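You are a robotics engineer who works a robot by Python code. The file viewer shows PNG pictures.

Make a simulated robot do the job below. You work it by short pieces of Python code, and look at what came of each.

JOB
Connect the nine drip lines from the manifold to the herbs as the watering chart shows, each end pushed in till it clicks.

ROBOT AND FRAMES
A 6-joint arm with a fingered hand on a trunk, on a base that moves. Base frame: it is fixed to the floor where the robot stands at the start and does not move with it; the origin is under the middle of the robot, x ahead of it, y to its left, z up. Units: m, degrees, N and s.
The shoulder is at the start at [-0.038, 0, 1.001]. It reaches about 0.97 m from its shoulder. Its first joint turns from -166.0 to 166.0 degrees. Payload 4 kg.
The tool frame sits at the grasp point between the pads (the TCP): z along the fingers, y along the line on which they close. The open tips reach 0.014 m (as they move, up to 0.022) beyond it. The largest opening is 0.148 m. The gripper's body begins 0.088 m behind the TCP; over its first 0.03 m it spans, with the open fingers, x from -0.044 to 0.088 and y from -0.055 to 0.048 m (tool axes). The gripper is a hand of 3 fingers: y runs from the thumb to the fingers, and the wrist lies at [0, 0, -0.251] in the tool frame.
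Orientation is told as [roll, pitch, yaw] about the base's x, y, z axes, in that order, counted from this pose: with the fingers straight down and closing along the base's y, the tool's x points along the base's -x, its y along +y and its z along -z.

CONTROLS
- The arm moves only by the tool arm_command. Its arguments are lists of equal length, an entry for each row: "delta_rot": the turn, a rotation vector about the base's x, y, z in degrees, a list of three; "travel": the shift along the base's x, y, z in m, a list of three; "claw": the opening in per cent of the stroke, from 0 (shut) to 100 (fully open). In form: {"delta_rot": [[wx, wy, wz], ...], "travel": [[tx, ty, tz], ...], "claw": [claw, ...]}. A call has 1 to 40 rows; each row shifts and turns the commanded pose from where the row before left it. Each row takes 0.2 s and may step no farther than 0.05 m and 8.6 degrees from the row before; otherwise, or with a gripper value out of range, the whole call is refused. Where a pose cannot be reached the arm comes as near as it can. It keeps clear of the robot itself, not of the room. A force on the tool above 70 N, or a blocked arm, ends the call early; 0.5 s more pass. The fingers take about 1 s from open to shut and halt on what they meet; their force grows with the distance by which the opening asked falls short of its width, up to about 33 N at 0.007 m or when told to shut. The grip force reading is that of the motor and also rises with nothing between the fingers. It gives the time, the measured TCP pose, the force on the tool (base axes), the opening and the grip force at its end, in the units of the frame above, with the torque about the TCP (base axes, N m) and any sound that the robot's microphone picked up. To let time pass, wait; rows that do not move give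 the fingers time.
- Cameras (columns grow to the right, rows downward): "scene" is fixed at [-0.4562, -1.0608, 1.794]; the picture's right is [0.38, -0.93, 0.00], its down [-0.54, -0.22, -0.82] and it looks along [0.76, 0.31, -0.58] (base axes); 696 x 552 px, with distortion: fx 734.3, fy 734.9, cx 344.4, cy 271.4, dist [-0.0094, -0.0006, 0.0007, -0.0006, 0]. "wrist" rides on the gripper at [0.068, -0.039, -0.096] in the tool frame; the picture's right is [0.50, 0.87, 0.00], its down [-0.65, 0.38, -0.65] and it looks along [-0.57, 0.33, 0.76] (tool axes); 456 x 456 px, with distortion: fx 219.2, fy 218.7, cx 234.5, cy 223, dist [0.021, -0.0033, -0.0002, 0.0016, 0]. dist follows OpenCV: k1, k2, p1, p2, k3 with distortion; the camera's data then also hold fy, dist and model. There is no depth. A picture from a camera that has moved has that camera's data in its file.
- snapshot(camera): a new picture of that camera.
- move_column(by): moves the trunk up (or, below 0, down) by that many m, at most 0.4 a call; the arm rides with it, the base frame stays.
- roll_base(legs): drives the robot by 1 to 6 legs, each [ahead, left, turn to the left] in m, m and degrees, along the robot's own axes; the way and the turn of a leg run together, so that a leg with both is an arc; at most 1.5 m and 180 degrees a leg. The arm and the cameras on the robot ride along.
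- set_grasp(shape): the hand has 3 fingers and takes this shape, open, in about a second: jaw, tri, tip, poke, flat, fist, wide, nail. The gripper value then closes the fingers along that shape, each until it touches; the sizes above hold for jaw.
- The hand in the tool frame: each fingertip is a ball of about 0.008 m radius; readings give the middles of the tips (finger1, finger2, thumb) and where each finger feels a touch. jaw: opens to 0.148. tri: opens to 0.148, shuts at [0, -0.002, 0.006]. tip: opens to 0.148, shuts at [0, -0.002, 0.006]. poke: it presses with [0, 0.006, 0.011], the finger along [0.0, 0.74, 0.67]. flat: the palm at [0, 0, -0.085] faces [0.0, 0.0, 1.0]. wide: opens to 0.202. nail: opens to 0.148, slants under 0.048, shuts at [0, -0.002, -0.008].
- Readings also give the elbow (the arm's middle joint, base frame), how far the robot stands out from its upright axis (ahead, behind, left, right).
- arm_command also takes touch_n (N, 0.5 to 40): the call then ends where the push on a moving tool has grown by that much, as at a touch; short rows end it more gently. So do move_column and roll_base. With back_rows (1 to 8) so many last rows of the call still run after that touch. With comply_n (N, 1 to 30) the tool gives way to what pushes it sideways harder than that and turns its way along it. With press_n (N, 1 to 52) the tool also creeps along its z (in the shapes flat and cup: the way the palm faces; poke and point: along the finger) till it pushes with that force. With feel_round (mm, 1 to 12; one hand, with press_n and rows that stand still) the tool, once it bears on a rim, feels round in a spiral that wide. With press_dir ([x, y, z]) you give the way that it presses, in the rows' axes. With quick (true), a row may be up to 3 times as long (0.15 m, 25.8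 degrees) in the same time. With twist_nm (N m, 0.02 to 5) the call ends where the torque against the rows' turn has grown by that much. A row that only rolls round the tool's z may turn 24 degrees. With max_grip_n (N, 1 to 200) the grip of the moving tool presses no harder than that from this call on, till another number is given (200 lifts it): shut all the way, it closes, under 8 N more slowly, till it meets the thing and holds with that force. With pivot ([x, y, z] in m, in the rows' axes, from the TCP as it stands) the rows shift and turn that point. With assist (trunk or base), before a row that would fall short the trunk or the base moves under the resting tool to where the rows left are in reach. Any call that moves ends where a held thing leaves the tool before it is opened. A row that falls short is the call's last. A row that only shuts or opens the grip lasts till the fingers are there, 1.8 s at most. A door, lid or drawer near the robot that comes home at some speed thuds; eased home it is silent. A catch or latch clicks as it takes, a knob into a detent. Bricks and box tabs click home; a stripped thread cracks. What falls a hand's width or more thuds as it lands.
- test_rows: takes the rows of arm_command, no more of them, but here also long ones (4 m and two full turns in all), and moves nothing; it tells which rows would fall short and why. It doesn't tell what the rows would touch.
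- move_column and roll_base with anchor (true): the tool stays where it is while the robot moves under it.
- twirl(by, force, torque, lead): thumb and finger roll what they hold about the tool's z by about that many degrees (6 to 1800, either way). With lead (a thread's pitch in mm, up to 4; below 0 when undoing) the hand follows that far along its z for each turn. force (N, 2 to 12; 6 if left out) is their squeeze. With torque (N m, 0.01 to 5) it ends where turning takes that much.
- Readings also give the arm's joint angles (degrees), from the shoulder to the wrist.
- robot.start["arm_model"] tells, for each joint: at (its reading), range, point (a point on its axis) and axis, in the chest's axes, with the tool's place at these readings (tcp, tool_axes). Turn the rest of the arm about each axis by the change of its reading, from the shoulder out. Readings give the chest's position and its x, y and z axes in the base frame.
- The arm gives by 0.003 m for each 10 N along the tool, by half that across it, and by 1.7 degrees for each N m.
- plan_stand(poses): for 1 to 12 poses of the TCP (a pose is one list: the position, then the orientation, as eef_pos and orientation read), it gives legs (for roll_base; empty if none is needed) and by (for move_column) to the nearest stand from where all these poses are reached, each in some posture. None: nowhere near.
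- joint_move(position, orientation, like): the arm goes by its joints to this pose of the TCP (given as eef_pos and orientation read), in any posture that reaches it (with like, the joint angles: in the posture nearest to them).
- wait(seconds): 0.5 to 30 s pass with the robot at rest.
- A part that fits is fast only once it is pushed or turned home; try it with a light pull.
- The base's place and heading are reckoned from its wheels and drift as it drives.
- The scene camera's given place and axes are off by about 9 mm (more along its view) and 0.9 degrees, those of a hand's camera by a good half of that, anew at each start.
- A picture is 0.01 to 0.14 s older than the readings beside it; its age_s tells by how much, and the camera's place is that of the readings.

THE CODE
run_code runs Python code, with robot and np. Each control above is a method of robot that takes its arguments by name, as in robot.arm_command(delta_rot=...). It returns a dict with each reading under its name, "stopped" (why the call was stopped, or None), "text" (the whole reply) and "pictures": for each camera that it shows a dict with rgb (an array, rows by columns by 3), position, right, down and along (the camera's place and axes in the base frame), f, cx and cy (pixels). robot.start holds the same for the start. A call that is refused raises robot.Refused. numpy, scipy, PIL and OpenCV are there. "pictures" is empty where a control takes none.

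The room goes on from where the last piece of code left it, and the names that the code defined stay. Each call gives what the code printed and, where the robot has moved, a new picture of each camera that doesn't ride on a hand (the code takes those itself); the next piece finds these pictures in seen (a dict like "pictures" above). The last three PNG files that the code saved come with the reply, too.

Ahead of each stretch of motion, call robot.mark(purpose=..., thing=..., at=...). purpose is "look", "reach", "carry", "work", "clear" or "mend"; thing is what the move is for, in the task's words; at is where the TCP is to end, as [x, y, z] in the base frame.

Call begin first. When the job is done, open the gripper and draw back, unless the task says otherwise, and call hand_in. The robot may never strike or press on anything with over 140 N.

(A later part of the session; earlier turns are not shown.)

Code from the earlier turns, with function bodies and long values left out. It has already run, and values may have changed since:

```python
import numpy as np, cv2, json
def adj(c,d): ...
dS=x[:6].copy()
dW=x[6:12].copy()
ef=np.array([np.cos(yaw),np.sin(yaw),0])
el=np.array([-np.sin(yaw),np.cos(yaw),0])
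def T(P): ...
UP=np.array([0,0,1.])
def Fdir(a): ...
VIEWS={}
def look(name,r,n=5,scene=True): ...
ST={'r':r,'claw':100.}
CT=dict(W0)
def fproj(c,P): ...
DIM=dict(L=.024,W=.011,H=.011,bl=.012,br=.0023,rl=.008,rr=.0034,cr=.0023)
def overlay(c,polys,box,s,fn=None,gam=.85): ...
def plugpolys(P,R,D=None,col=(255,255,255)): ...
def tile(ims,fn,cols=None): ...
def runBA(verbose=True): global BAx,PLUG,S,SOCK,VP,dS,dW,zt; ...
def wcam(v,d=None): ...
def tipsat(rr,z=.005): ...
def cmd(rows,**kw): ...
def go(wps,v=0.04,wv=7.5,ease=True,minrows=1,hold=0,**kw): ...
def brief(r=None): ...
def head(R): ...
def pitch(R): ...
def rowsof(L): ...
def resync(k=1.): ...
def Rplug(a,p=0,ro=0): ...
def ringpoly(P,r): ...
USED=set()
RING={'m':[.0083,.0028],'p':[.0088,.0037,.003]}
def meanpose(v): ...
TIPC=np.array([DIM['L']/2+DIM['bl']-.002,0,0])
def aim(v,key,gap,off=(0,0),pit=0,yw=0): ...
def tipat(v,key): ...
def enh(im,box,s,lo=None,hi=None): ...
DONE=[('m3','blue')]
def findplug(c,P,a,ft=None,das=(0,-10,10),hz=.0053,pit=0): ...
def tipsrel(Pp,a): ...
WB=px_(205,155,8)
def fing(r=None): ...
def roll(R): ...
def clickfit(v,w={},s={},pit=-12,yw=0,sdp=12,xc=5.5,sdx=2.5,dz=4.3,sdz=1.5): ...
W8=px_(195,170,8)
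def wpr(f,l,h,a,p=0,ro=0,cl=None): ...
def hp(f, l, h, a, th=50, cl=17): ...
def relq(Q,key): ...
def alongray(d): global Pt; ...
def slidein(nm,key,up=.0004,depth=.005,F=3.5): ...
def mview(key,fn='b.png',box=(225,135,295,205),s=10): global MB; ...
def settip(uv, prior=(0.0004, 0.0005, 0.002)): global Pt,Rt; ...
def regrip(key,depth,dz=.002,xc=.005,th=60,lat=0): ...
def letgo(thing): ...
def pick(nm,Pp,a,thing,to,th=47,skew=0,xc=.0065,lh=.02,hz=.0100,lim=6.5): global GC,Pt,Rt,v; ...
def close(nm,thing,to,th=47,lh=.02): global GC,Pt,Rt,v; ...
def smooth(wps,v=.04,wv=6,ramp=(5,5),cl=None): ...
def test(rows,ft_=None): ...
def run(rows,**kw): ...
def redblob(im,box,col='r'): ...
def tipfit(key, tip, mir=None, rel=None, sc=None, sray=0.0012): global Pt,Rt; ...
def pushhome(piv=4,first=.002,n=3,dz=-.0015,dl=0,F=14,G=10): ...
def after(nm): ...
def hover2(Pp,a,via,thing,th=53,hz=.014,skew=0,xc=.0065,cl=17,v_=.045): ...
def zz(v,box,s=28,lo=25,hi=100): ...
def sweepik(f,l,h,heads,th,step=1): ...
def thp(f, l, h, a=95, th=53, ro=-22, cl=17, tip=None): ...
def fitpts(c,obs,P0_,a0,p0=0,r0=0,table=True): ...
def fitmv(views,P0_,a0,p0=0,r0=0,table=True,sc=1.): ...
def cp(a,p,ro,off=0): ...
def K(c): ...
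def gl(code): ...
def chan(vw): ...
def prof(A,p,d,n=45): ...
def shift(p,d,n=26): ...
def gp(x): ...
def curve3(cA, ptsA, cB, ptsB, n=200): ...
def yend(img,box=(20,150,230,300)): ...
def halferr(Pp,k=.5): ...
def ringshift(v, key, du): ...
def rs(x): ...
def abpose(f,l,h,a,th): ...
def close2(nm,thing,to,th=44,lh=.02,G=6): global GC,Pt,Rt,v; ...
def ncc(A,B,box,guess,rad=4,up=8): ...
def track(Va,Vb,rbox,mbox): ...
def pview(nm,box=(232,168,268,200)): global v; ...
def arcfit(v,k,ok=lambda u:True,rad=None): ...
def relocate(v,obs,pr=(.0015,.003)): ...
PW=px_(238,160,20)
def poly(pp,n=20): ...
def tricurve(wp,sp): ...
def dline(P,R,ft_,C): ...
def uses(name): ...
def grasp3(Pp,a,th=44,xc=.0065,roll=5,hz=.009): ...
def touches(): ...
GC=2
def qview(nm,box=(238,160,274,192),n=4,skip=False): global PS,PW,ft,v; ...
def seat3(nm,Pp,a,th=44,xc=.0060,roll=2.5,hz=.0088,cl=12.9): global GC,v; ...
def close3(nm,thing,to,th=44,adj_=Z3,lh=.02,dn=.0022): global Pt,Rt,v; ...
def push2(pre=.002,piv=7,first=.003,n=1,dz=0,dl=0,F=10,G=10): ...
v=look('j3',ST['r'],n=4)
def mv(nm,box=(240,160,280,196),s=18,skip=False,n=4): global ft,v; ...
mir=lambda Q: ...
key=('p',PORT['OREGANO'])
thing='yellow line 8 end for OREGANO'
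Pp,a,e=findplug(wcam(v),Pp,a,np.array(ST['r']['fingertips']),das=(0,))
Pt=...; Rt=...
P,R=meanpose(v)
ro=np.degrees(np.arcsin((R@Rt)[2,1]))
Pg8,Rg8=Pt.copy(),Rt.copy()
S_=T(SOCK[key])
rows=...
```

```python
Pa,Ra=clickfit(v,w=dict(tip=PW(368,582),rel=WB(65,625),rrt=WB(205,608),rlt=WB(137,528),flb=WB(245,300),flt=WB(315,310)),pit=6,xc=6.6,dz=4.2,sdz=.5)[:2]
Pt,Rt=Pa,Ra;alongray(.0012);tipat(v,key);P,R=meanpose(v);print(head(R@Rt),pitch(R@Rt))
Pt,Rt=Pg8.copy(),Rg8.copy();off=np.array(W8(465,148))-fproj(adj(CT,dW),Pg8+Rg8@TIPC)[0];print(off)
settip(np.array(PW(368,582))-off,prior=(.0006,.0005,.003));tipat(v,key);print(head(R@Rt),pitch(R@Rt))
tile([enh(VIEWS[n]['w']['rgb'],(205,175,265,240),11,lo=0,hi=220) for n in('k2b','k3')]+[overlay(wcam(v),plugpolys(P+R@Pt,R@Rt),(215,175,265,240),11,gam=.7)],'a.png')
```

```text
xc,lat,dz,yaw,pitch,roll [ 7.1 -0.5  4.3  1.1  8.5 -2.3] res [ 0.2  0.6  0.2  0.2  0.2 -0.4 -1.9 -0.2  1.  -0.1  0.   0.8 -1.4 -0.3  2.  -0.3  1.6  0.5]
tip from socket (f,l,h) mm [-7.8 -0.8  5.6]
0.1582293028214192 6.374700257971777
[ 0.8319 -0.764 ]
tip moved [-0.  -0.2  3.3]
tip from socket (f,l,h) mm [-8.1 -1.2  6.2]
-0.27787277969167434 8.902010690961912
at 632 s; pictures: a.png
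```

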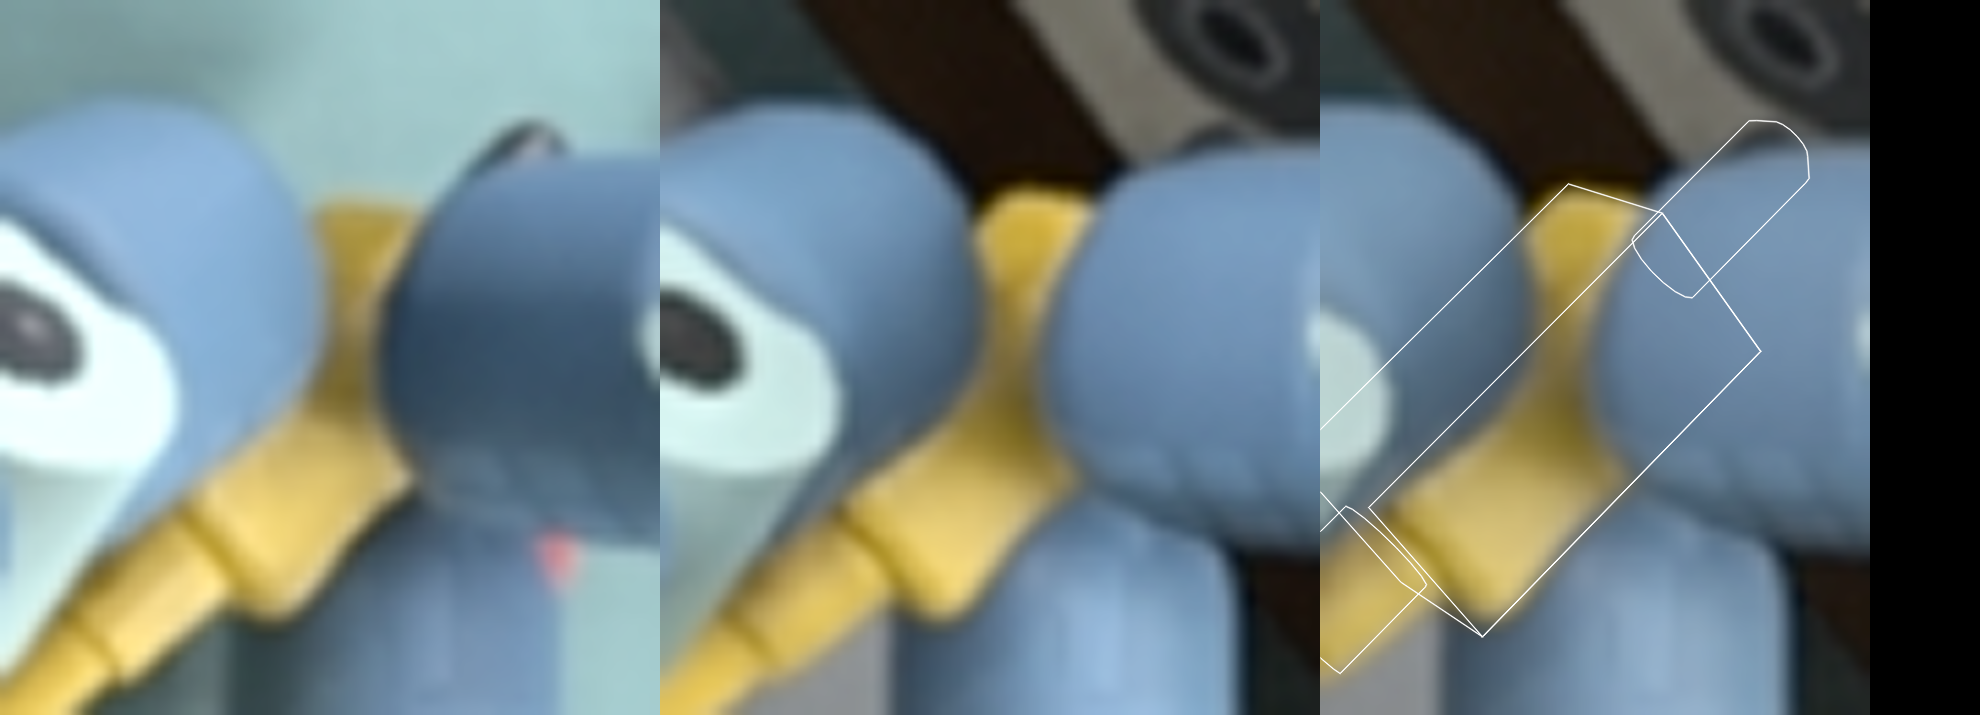

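```python
Pt=Pt-(R.T@UP)*.0003;tipat(v,key)
w=aim(v,key,.0032,pit=6.5)
robot.mark(purpose='work',thing='yellow line 8 end into OREGANO',at=list(w[0]+ef*.013))
go([(w[0],w[1],GC)],v=.004,wv=3);brief();fing();qview('k4',box=(238,168,274,200))
for b in((228,186,246,200),(212,214,236,236)): print(ncc(VIEWS['k3']['w']['rgb'],v['w']['rgb'],b,np.array([0.,0]),3))
cc=wcam(v);km=('p',3);um=fproj(cc,SOCK[km])[0].astype(int)
overlay(cc,[(ringpoly(SOCK[km],RING['p'][0]),(255,255,0),'line')]+plugpolys(SOCK[km]-ef*DIM['L']/2,Rplug(0))[:1],(um[0]-40,max(um[1]-35,0),um[0]+30,um[1]+45),9,'c.png',gam=.7);
```

```text
tip from socket (f,l,h) mm [-8.1 -1.2  5.9]
t 632.9 T [0.0206 0.0027 0.1172] err mm [ 0.9 -0.4 -0.2] F(f,l,z) [ 0.3 -0.  -1.1] open 0.0094 grip 3.5 stop None
   fingertips: [[0.0068, 0.0045, 0.0034], [-0.0117, 0.0088, 0.0059], [0.0001, -0.0124, 0.0066]] | touch: [-, [-0.0087, 0.0026, 0.0055], [-0.0033, -0.0072, 0.006]] | joint angles: [1.6, 36.7, 0.0, 114.1, -11.6, -19.1, 72.9]
   r [ 8.1 14.6 12.4] z [3.4 5.9 6.6] AB 24.3 heights [120.1 108.1 109. ]
located by 0 rings: shift [0. 0. 0.] sd [1.5 1.5 1.5] rot [0. 0. 0.] res None
tip from socket (f,l,h) mm [-3.8  0.7 -1.8]
(array([0., 0.]), 1.0)
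(array([ 0.   , -0.125]), 1.0)
at 633 s; pictures: scene, a.png, b.png, c.png
```

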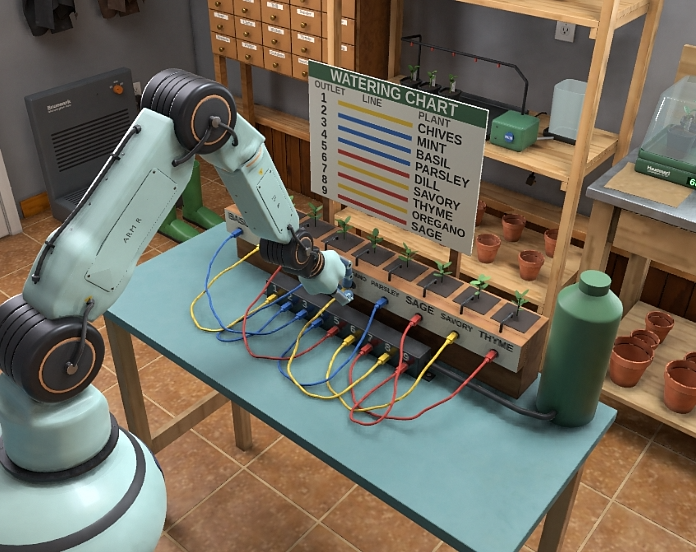

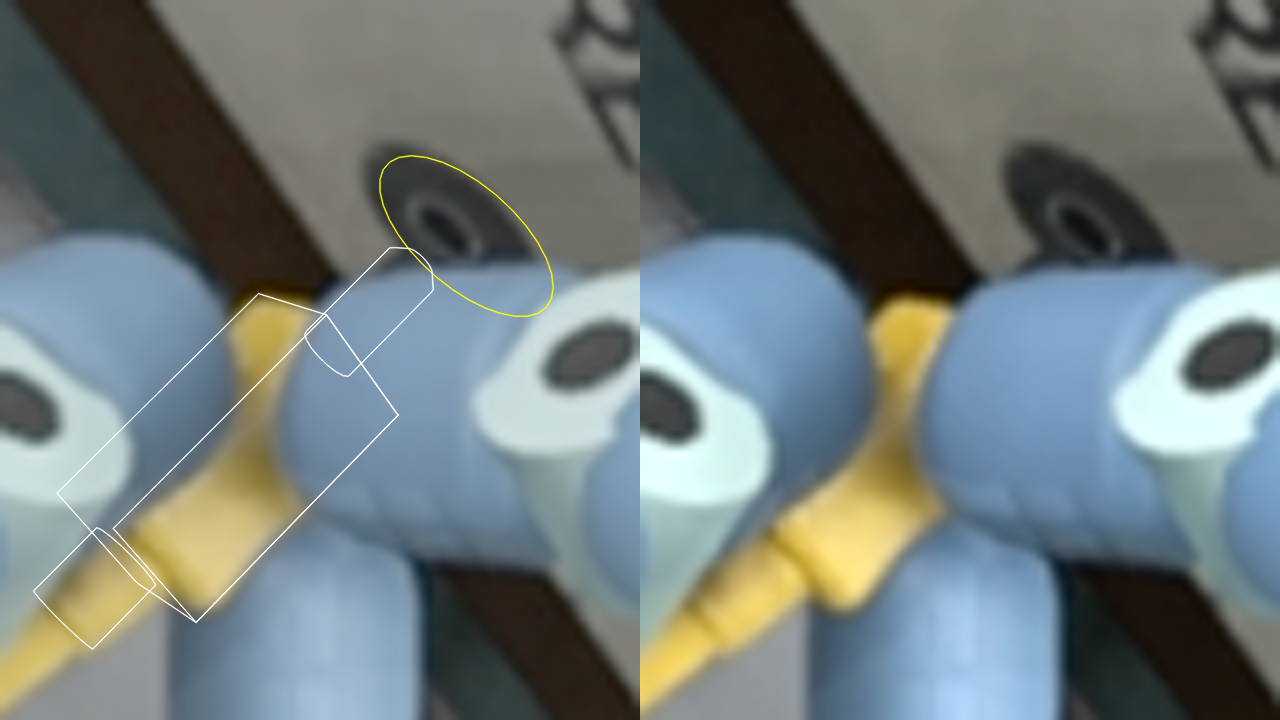

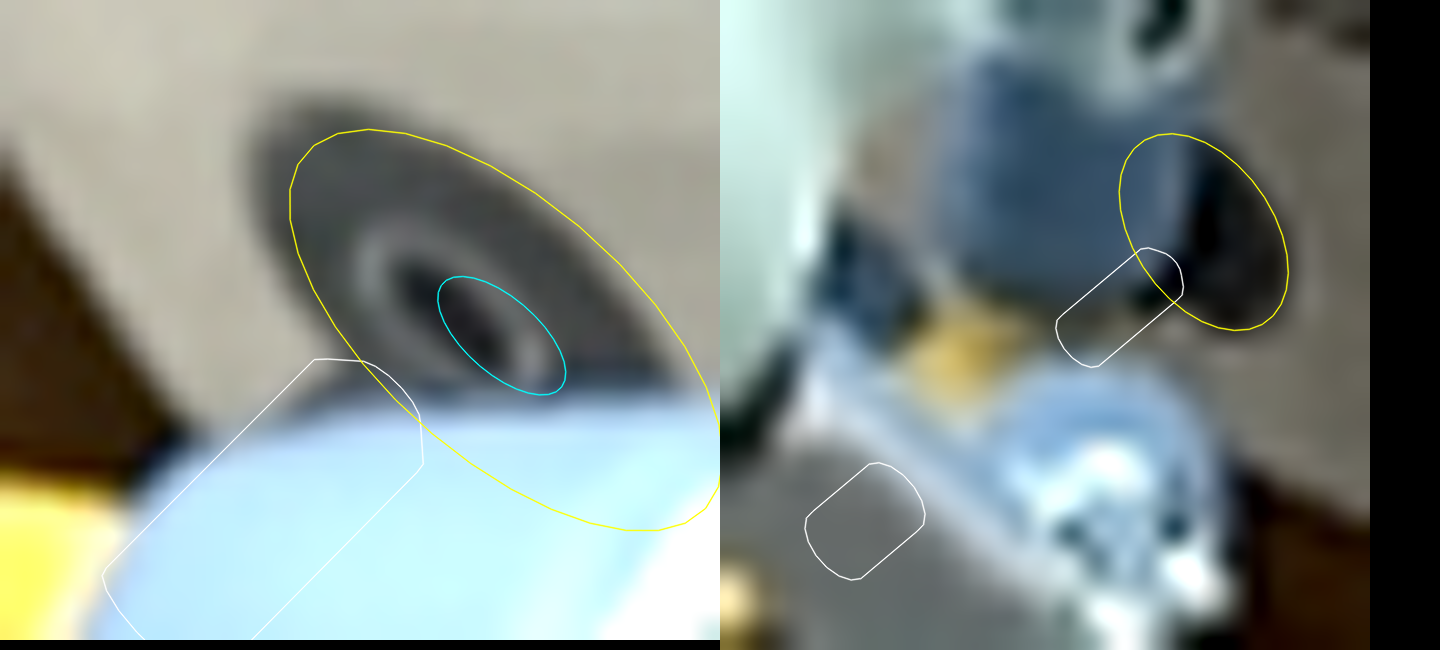

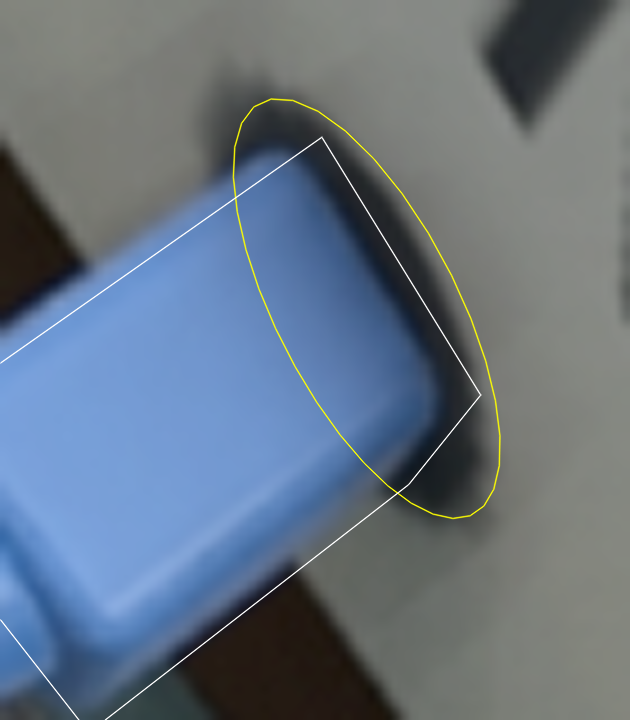

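```python
def two(v,uo):
    relocate(v,[(key,uo)]);cc=wcam(v);um=fproj(cc,SOCK[km])[0]
    ax=fproj(cc,SOCK[km]+ef*.001)[0]-um;ax/=np.linalg.norm(ax)
    xm=arcfit(v,km,ok=lambda u:(u-um)@ax>-1.0,rad=.45)
    relocate(v,[(key,uo),(km,um+xm[:2])]);tipat(v,key)
Vk3=VIEWS['k3'];two(Vk3,Vk3['ro'][0][2])
uo=np.array(PW(455,312));two(v,uo)
x1=arcfit(v,key,ok=lambda u:u[1]<184,rad=.4);xf=arcfit(Vk3,key,ok=lambda u:u[1]<179,rad=.4)
cc=wcam(v);two(v,fproj(cc,SOCK[key])[0]+x1[:2]-xf[:2])
```

```text
shift [ 0.1 -0.9  0.6] rot [-0.   -0.   -0.01] res [0.1 0. ]
('p', 3) n 38 shift px [-0.59 -1.06  0.45] rms 0.33
shift [ 0.5 -1.2 -0. ] rot [-0.02  0.    0.  ] res [ 0.1 -0.1 -0.   0.1]
tip from socket (f,l,h) mm [-7.7 -1.5  5.3]
shift [ 0.4 -1.3  1. ] rot [-0.01 -0.01 -0.01] res [0.1 0.1]
('p', 3) n 38 shift px [0.62 0.53 0.45] rms 0.39
shift [ 0.1 -1.1  1.3] rot [-0.03 -0.    0.03] res [ 0.3  0.  -0.1  0. ]
tip from socket (f,l,h) mm [-3.6 -0.4 -0.5]
('p', 4) n 38 shift px [0.28 0.1  0.4 ] rms 0.2
('p', 4) n 39 shift px [0.   0.06 0.4 ] rms 0.19
shift [ 0.3 -1.2  0.8] rot [-0.   -0.01 -0.01] res [0.1 0.1]
('p', 3) n 38 shift px [0.18 0.58 0.45] rms 0.4
shift [ 0.1 -1.   1.1] rot [ 0.01 -0.01 -0.03] res [ 0.   0.1  0.1 -0.1]
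tip from socket (f,l,h) mm [-3.6 -0.3 -0.7]
at 633 s; pictures: none, as the robot has not moved
```

```python
Vk4=v
r=cmd(rowsof([(ef*.0008+el*.0001+UP*.0002,GC),(ef*.0008+el*.0001+UP*.0001,GC)]));brief();fing()
v=look('k5',ST['r'],n=5);ft=np.array(ST['r']['fingertips'])
sh,q_=ncc(Vk4['w']['rgb'],v['w']['rgb'],(247,169,270,184),np.array([-1.7,1.7]),3);print(sh,q_)
two(v,fproj(wcam(Vk4),SOCK[key])[0]+sh)
P,R=meanpose(v);pl=plugpolys(P+R@Pt,R@Rt);cc=wcam(v);cs=adj(v['s'],dS);ui=fproj(cs,SOCK[key])[0].astype(int);ring=[(ringpoly(SOCK[key],RING['p'][0]),(255,255,0),'line'),(ringpoly(SOCK[key],.0026),(0,255,255),'line')]
tile([overlay(dict(cc,rgb=enh(cc['rgb'],(0,0,456,456),1,lo=3,hi=120)),pl[2:3]+ring,(238,168,274,200),20,gam=.8),overlay(dict(cs,rgb=enh(cs['rgb'],(0,0,696,552),1,lo=10,hi=200)),pl+ring[:1],(ui[0]-18,ui[1]-8,ui[0]+7,ui[1]+17),26,gam=1)],'b.png')
print(ncc(Vk4['w']['rgb'],v['w']['rgb'],(228,186,246,200),np.zeros(2),3))
```

```text
t 633.7 T [0.0223 0.0033 0.1188] err mm [1.1 0.  1.1] F(f,l,z) [ 0.9 -0.3 -0.4] open 0.0094 grip 2.9 stop None
   fingertips: [[0.0068, 0.0045, 0.0034], [-0.0117, 0.0088, 0.0059], [0.0001, -0.0124, 0.0066]] | touch: [-, [-0.0082, 0.0024, 0.0063], [-0.0031, -0.0066, 0.0061]] | joint angles: [1.5, 36.8, 0.0, 113.7, -11.7, -18.9, 73.0]
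   r [ 8.1 14.6 12.4] z [3.4 5.9 6.6] AB 24.3 heights [121.7 109.7 110.6]
[-1.375  2.25 ] 0.99
shift [-0.  -1.2  0.7] rot [-0.   -0.   -0.01] res [0.1 0.1]
('p', 3) n 38 shift px [-0.12  0.1   0.45] rms 0.35
shift [-0.  -1.2  0.7] rot [ 0.01 -0.01 -0.03] res [-0.   0.1  0.1 -0. ]
tip from socket (f,l,h) mm [-1.9  0.1 -0.7]
(array([-0.125,  0.125]), 0.99)
at 634 s; pictures: scene, b.png
```

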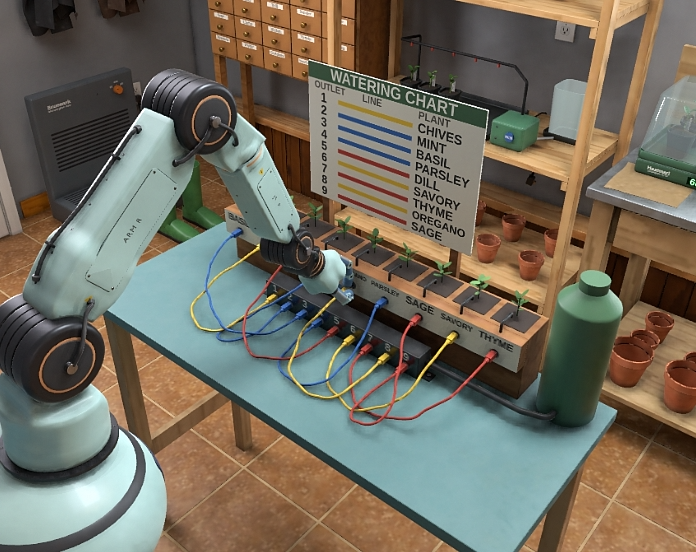

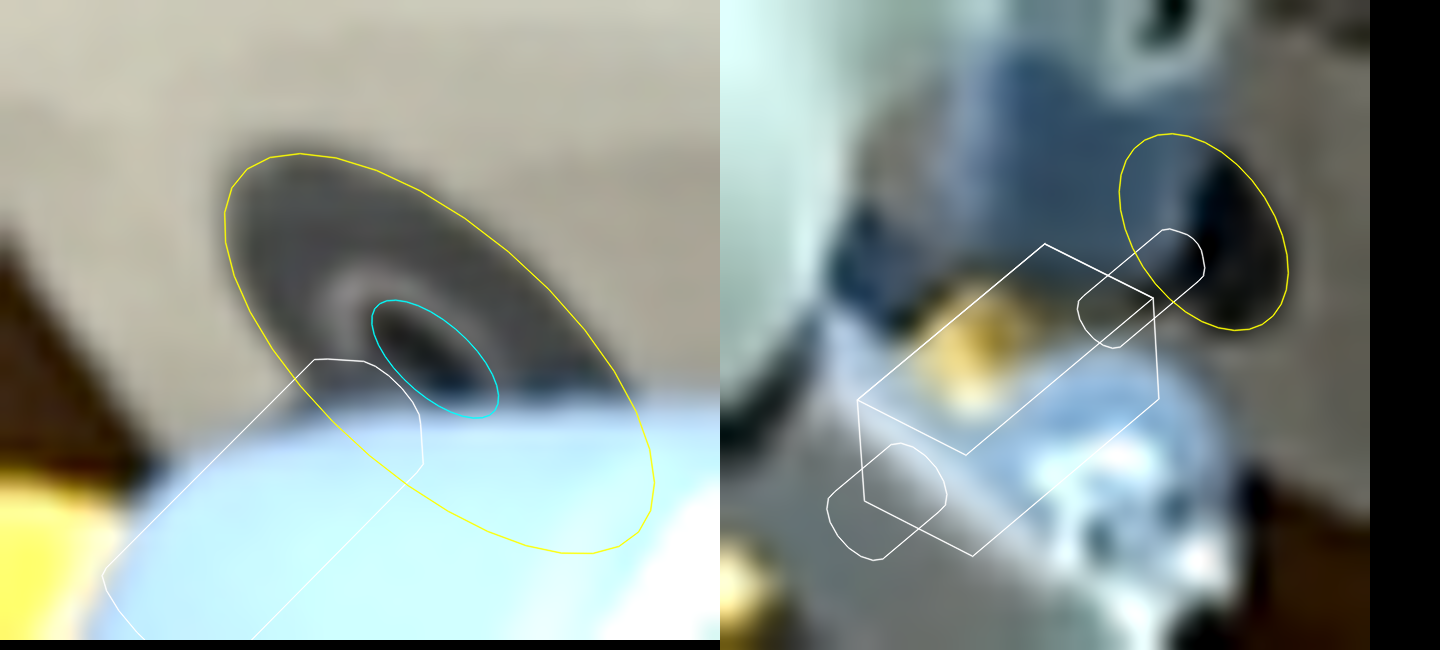

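```python
Vk5=v
r=cmd(rowsof([(ef*.0011+UP*.0003,GC),(ef*.0013,GC),(ef*.0013,GC),(ef*.0013,GC)]),touch_n=3);brief();fing()
qview('k6',box=(236,170,272,202),n=3,skip=True)
for b in((228,186,246,200),(212,214,236,236)): print(ncc(Vk5['w']['rgb'],v['w']['rgb'],b,np.array([0.,0]),3))
print(ncc(Vk5['w']['rgb'],v['w']['rgb'],(246,171,266,180),np.array([-4.,5]),3))
```

```text
t 634.9 T [0.0264 0.0033 0.1199] err mm [0.2 0.3 1.9] F(f,l,z) [-0.8 -1.4  1.9] open 0.0091 grip 4.5 stop None
   fingertips: [[0.0068, 0.0045, 0.0034], [-0.0108, 0.0084, 0.0063], [0.0001, -0.0124, 0.0066]] | touch: [[0.0046, 0.0069, 0.0131], [-0.0085, 0.003, 0.0059], [-0.0027, -0.0074, 0.0065]] | joint angles: [1.4, 37.1, 0.0, 112.9, -11.7, -18.3, 73.1]
   r [ 8.1 13.7 12.4] z [3.4 6.3 6.6] AB 23.5 heights [122.8 110.9 111.7]
located by 0 rings: shift [0. 0. 0.] sd [1.5 1.5 1.5] rot [0. 0. 0.] res None
tip from socket (f,l,h) mm [ 1.9  1.9 -0.1]
(array([-0.125,  0.5  ]), 0.89)
(array([-0.625,  0.25 ]), 0.98)
(array([-3.625,  5.5  ]), 0.99)
at 635 s; pictures: scene, a.png, b.png
```

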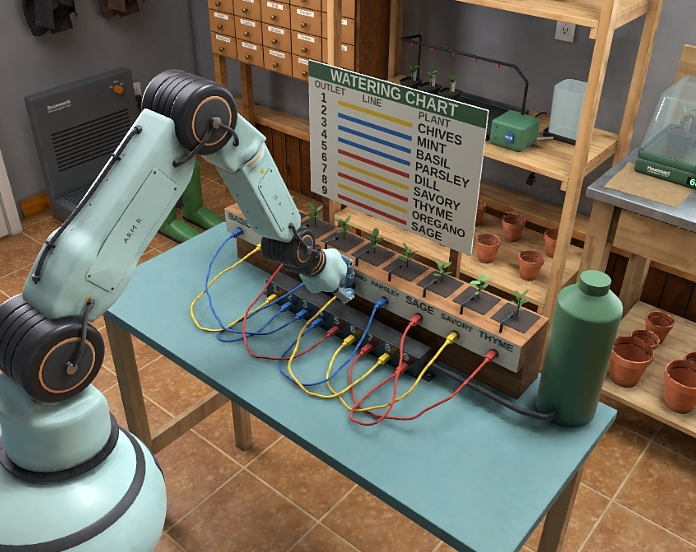

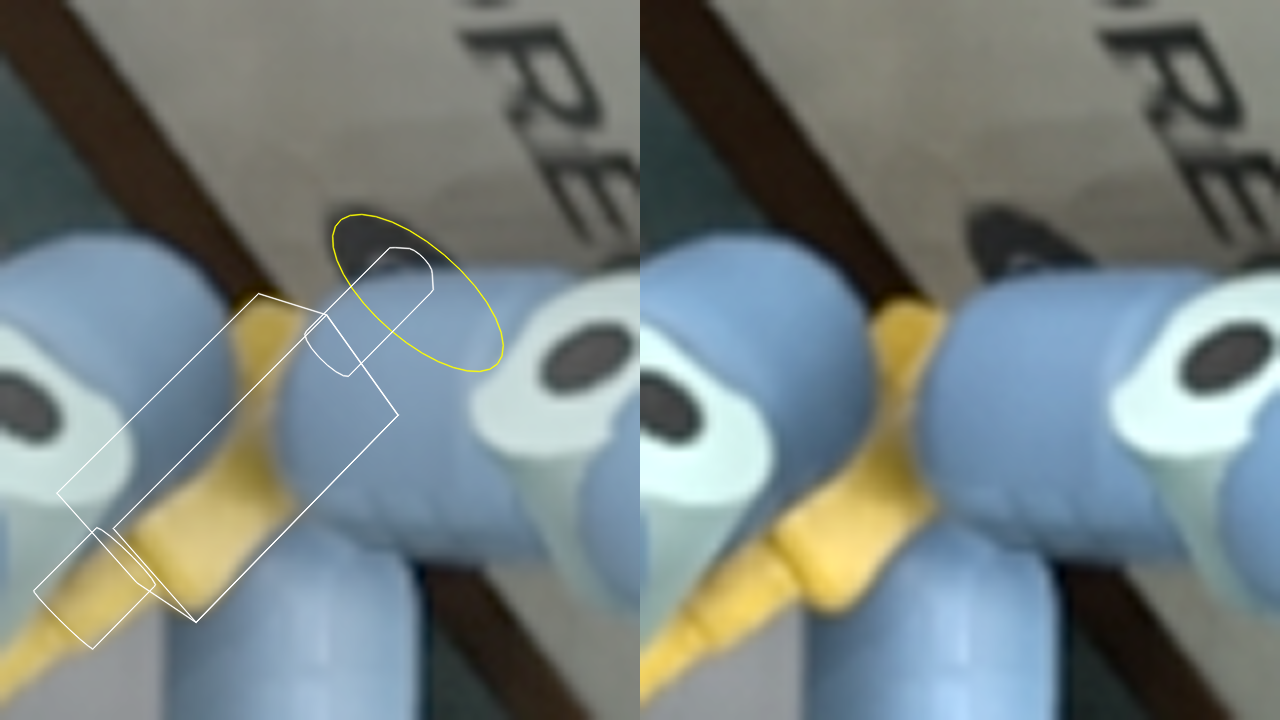

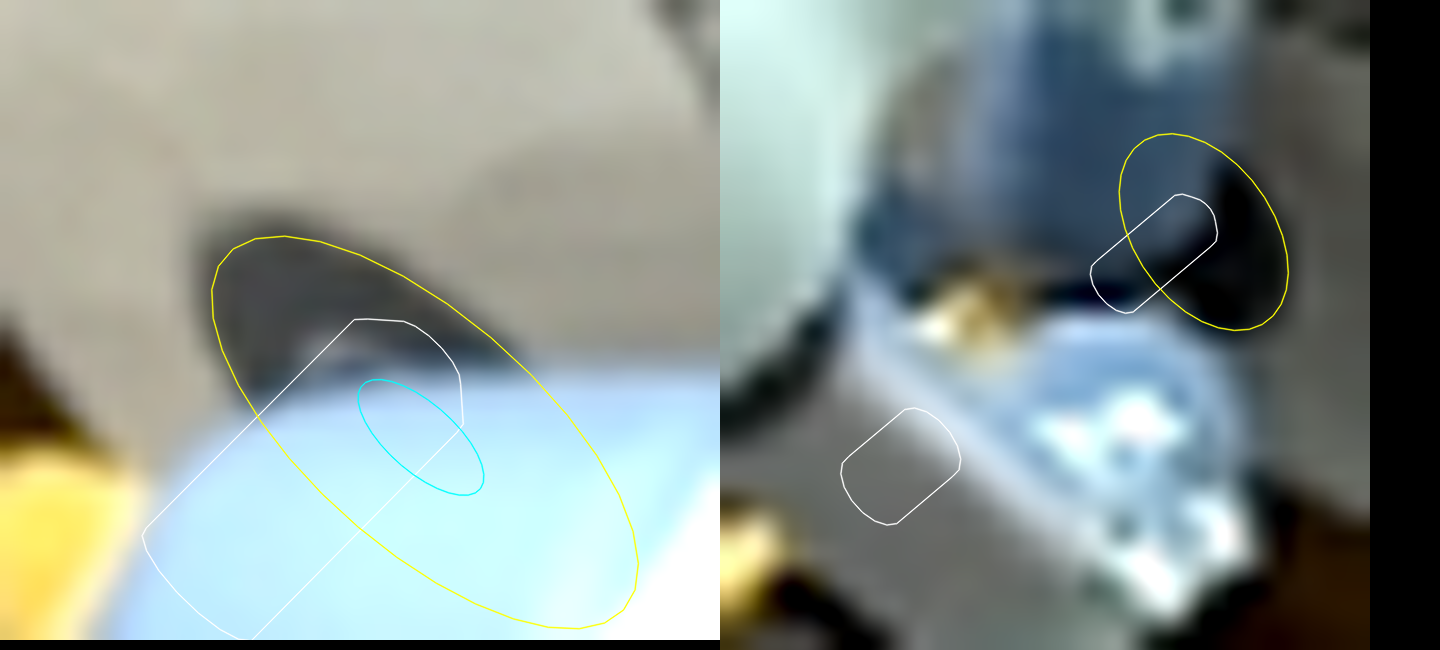

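```python
pushhome(piv=9,first=.003,dz=.0016,dl=-.0006,n=1,F=10,G=10);after('k7')
```

```text
t 636.1 T [0.0302 0.0028 0.1197] err mm [-0.5  0.6  0.3] F(f,l,z) [-3.6 -1.1  1.3] open 0.0093 grip 9.8 stop None
   fingertips: [[0.0039, 0.0032, 0.0025], [-0.0088, 0.0076, 0.0044], [-0.0007, -0.0103, 0.0053]] | touch: [[0.0006, 0.0005, 0.0082], [-0.0068, 0.0041, 0.0076], [-0.0017, -0.007, 0.0048]] | joint angles: [1.3, 39.2, 0.0, 116.7, -6.3, -33.2, 67.2]
   r [ 5.  11.6 10.3] z [2.5 4.4 5.3] AB 19.7 heights [122.  113.3 112.4]
located by 0 rings: shift [0. 0. 0.] sd [1.5 1.5 1.5] rot [0. 0. 0.] res None
tip from socket (f,l,h) mm [7.6 1.6 5.2]
tips rel socket [[-16.4, 2.4, 14.8], [-20.4, -7.2, 6.1], [-20.9, 12.4, 5.2]]
at 636 s; pictures: scene, a.png, top.png
```

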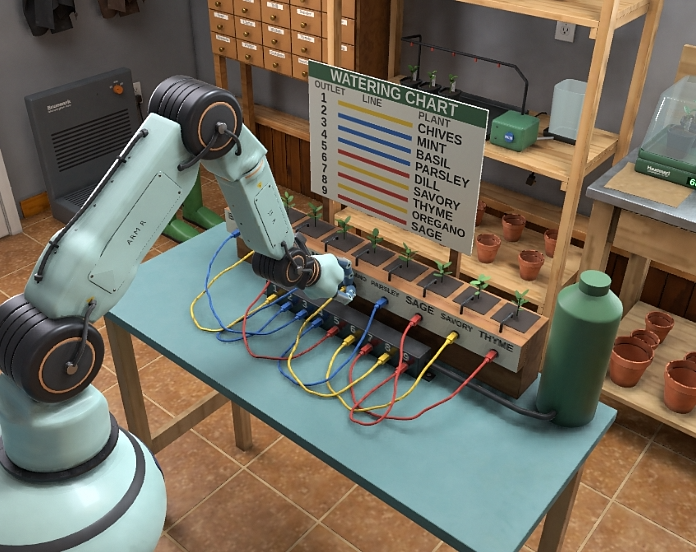

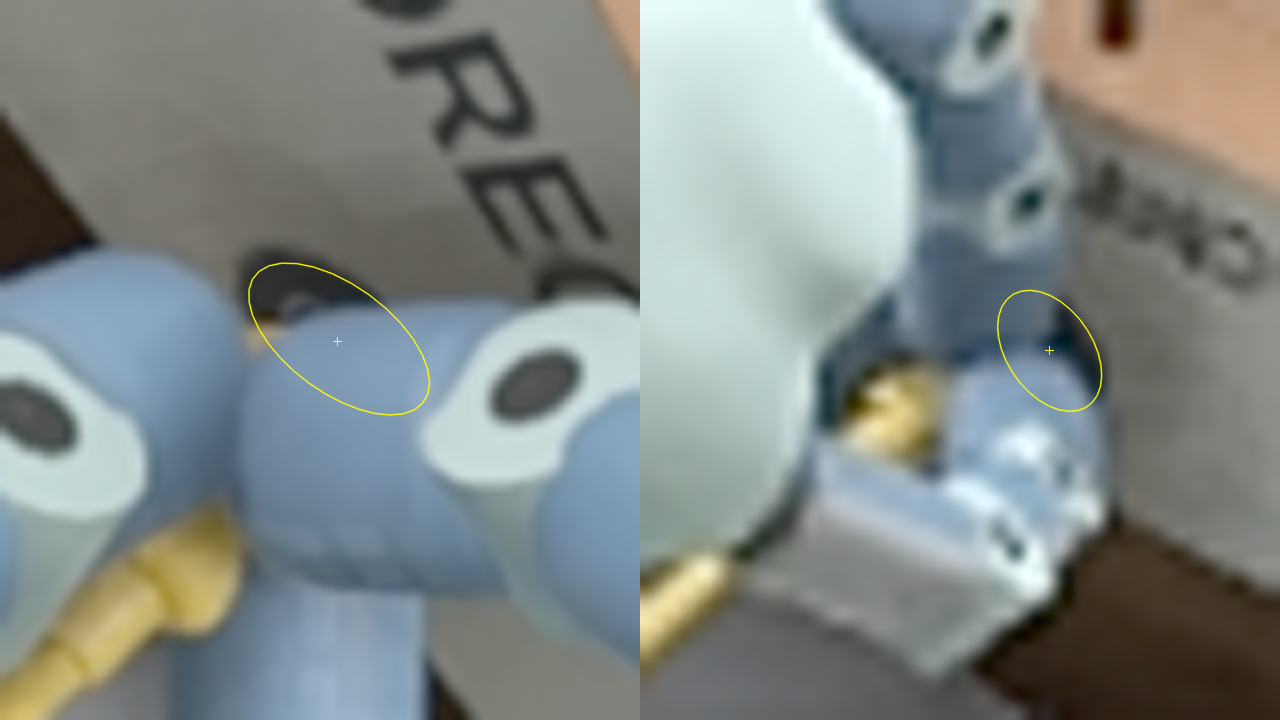

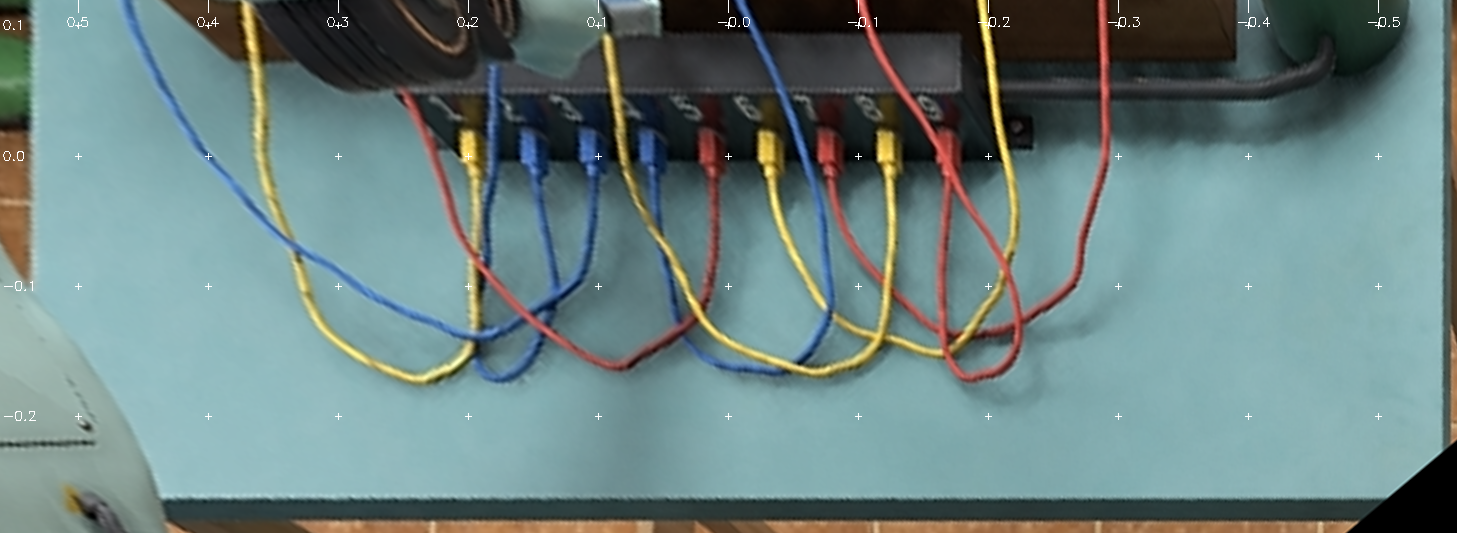

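```python
pushhome(piv=2,first=.003,dz=-.0016,dl=-.0008,n=2,F=12,G=11);after('k8')
```

```text
t 637.6 T [0.0364 0.0039 0.1201] err mm [-2.5  3.2  2.3] F(f,l,z) [-7.9 -0.8  2.2] open 0.0091 grip 10.5 stop None
   fingertips: [[0.003, 0.0007, 0.0006], [-0.0099, 0.0073, 0.0055], [0.0, -0.0099, 0.0051]] | touch: [[0.0014, -0.0018, 0.0089], [-0.0086, 0.003, 0.0076], [-0.0014, -0.0066, 0.0068]] | joint angles: [1.4, 40.3, 0.0, 115.9, -6.0, -35.2, 67.0] | heard: snap
   r [ 2.9 12.3  9.9] z [0.6 5.5 5.1] AB 19.8 heights [122.2 112.2 113.7]
located by 0 rings: shift [0. 0. 0.] sd [1.5 1.5 1.5] rot [0. 0. 0.] res None
tip from socket (f,l,h) mm [14.2  1.7  6.8]
tips rel socket [[-12.7, 4.3, 15.3], [-13.5, -7.2, 5.3], [-13.9, 12.6, 6.8]]
at 638 s; pictures: scene, a.png, top.png
```

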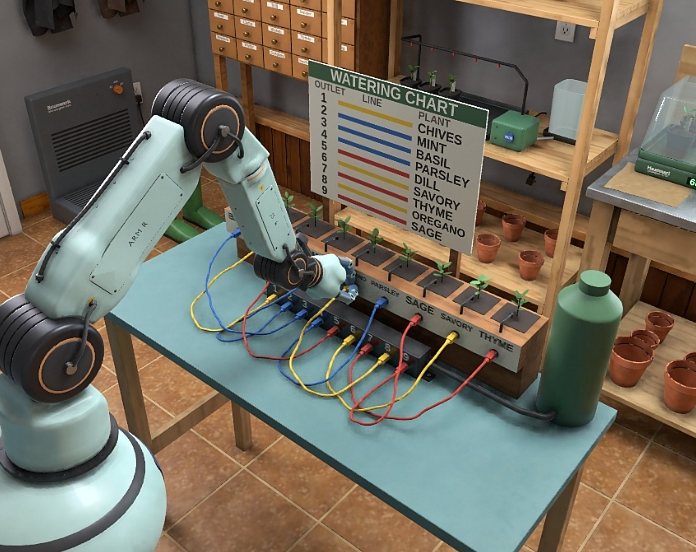

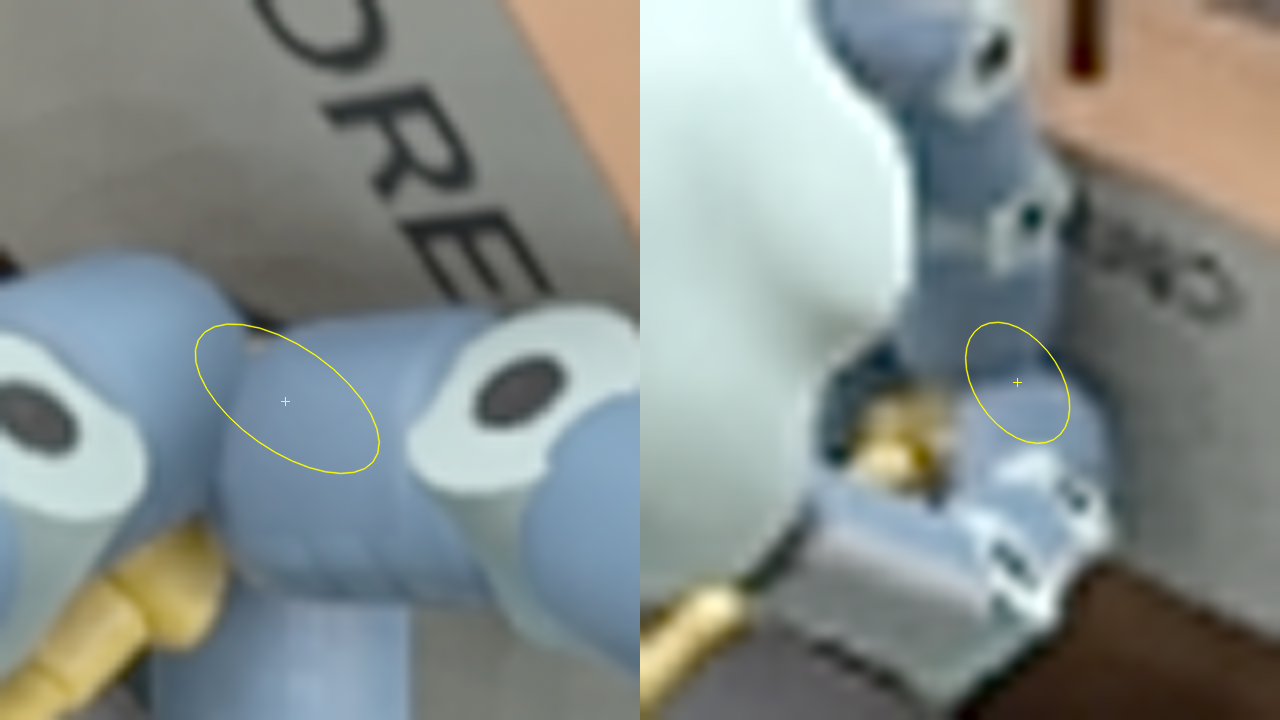

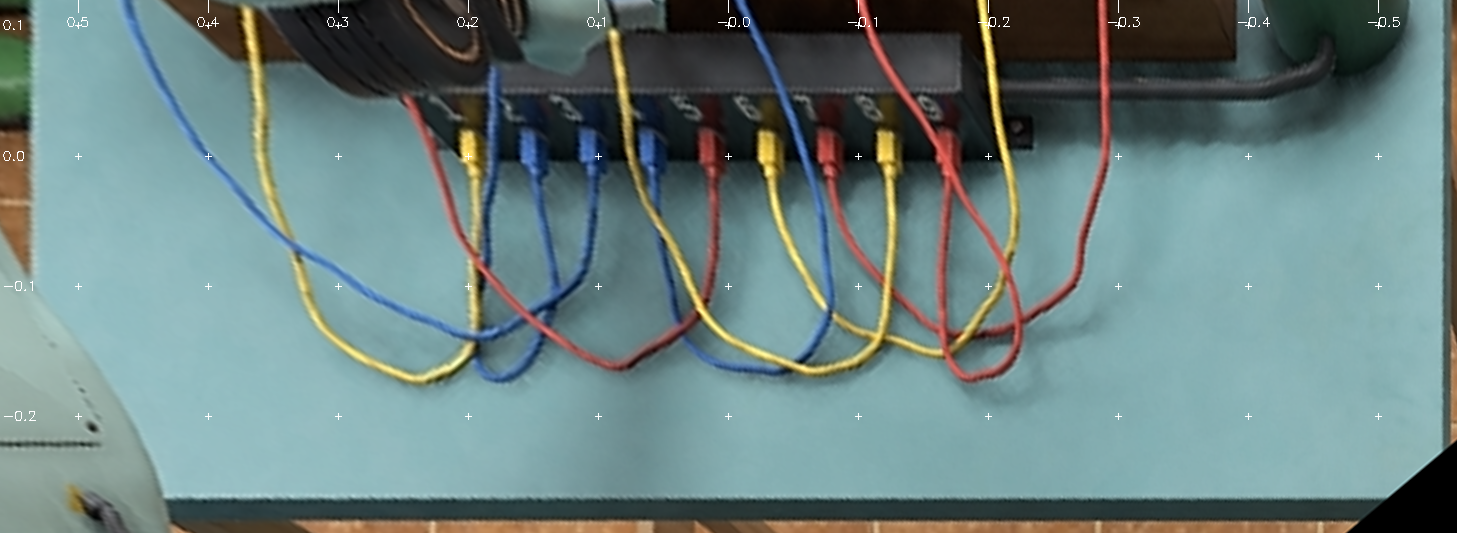

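```python
USED.add(key);DONE.append('OREGANO')
letgo('yellow line 8 end in OREGANO')
wps=[hp(-.015,.003,.142,0,50,17),hp(-.06,.10,.21,3,46,35),hp(-.12,.30,.26,10,42,100)]
rows=smooth(wps,.04,wv=7,ramp=(2,4))
if test(rows,tipsat(.03)):
    robot.mark(purpose='clear',thing='the connected drip lines',at=list(wps[-1][0]));run(rows)
v=look('end',ST['r'],n=8)
tile([enh(v['s']['rgb'],(180,180,540,440),5,lo=0,hi=245)],'a.png')
overlay(wcam(v),[],(0,0,456,456),2,'b.png',gam=.8);print(len(USED),DONE)
```

```text
t 639.1 T [0.0229 0.0013 0.1191] err mm [-0.2 -0.2  1.3] F(f,l,z) [ 0.7  0.4 -1. ] open 0.023 grip 0.0 stop None
   fingertips: [[0.0146, 0.0098, 0.0049], [-0.0162, 0.0097, 0.0054], [-0.0004, -0.0193, 0.0059]] | joint angles: [1.5, 39.6, 0.0, 118.7, -6.0, -37.4, 66.7]
   r [17.5 18.9 19.3] z [4.9 5.4 5.9] AB 33.0 heights [130.1 107.5 108.7]
rows 13 min [-41.  13.   0. 120.  -4. -36. -13.] max [  1.  38.   0. 129.  94. -17.  65.] step 15.2 {'planter': (8.0, 'f12', 1), 'plants': (16.2, 'f12', 1)}
every row is in reach
t 642.2 T [-0.1165  0.3002  0.2725] err mm [0.1 0.1 2.3] F(f,l,z) [-0.   0.7 -0.5] open 0.1456 grip 0.0 stop None
   fingertips: [[0.0705, 0.0411, 0.005], [-0.0709, 0.0407, 0.0058], [-0.0004, -0.0821, 0.0057]] | joint angles: [-40.6, 14.8, 0.0, 120.0, 94.5, -22.0, -13.0]
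   r [81.6 81.8 82.1] z [5.  5.8 5.7] AB 141.6 heights [323.4 239.3 242. ]
18 [('m3', 'blue'), ('THYME', 'red'), 'outlet 7 red (line 7 complete)', 'SAVORY yellow', 'outlet 6 yellow (line 6 complete)', 'outlet 4 blue', 'outlet 9 red', 'outlet 2 blue', 'MINT blue (line 2 complete)', 'outlet 1 yellow', 'outlet 5 red', 'DILL red (line 5 complete)', 'CHIVES', 'BASIL', 'SAGE', 'PARSLEY', 'outlet 8', 'OREGANO']
at 642 s; pictures: scene, a.png, b.png
```

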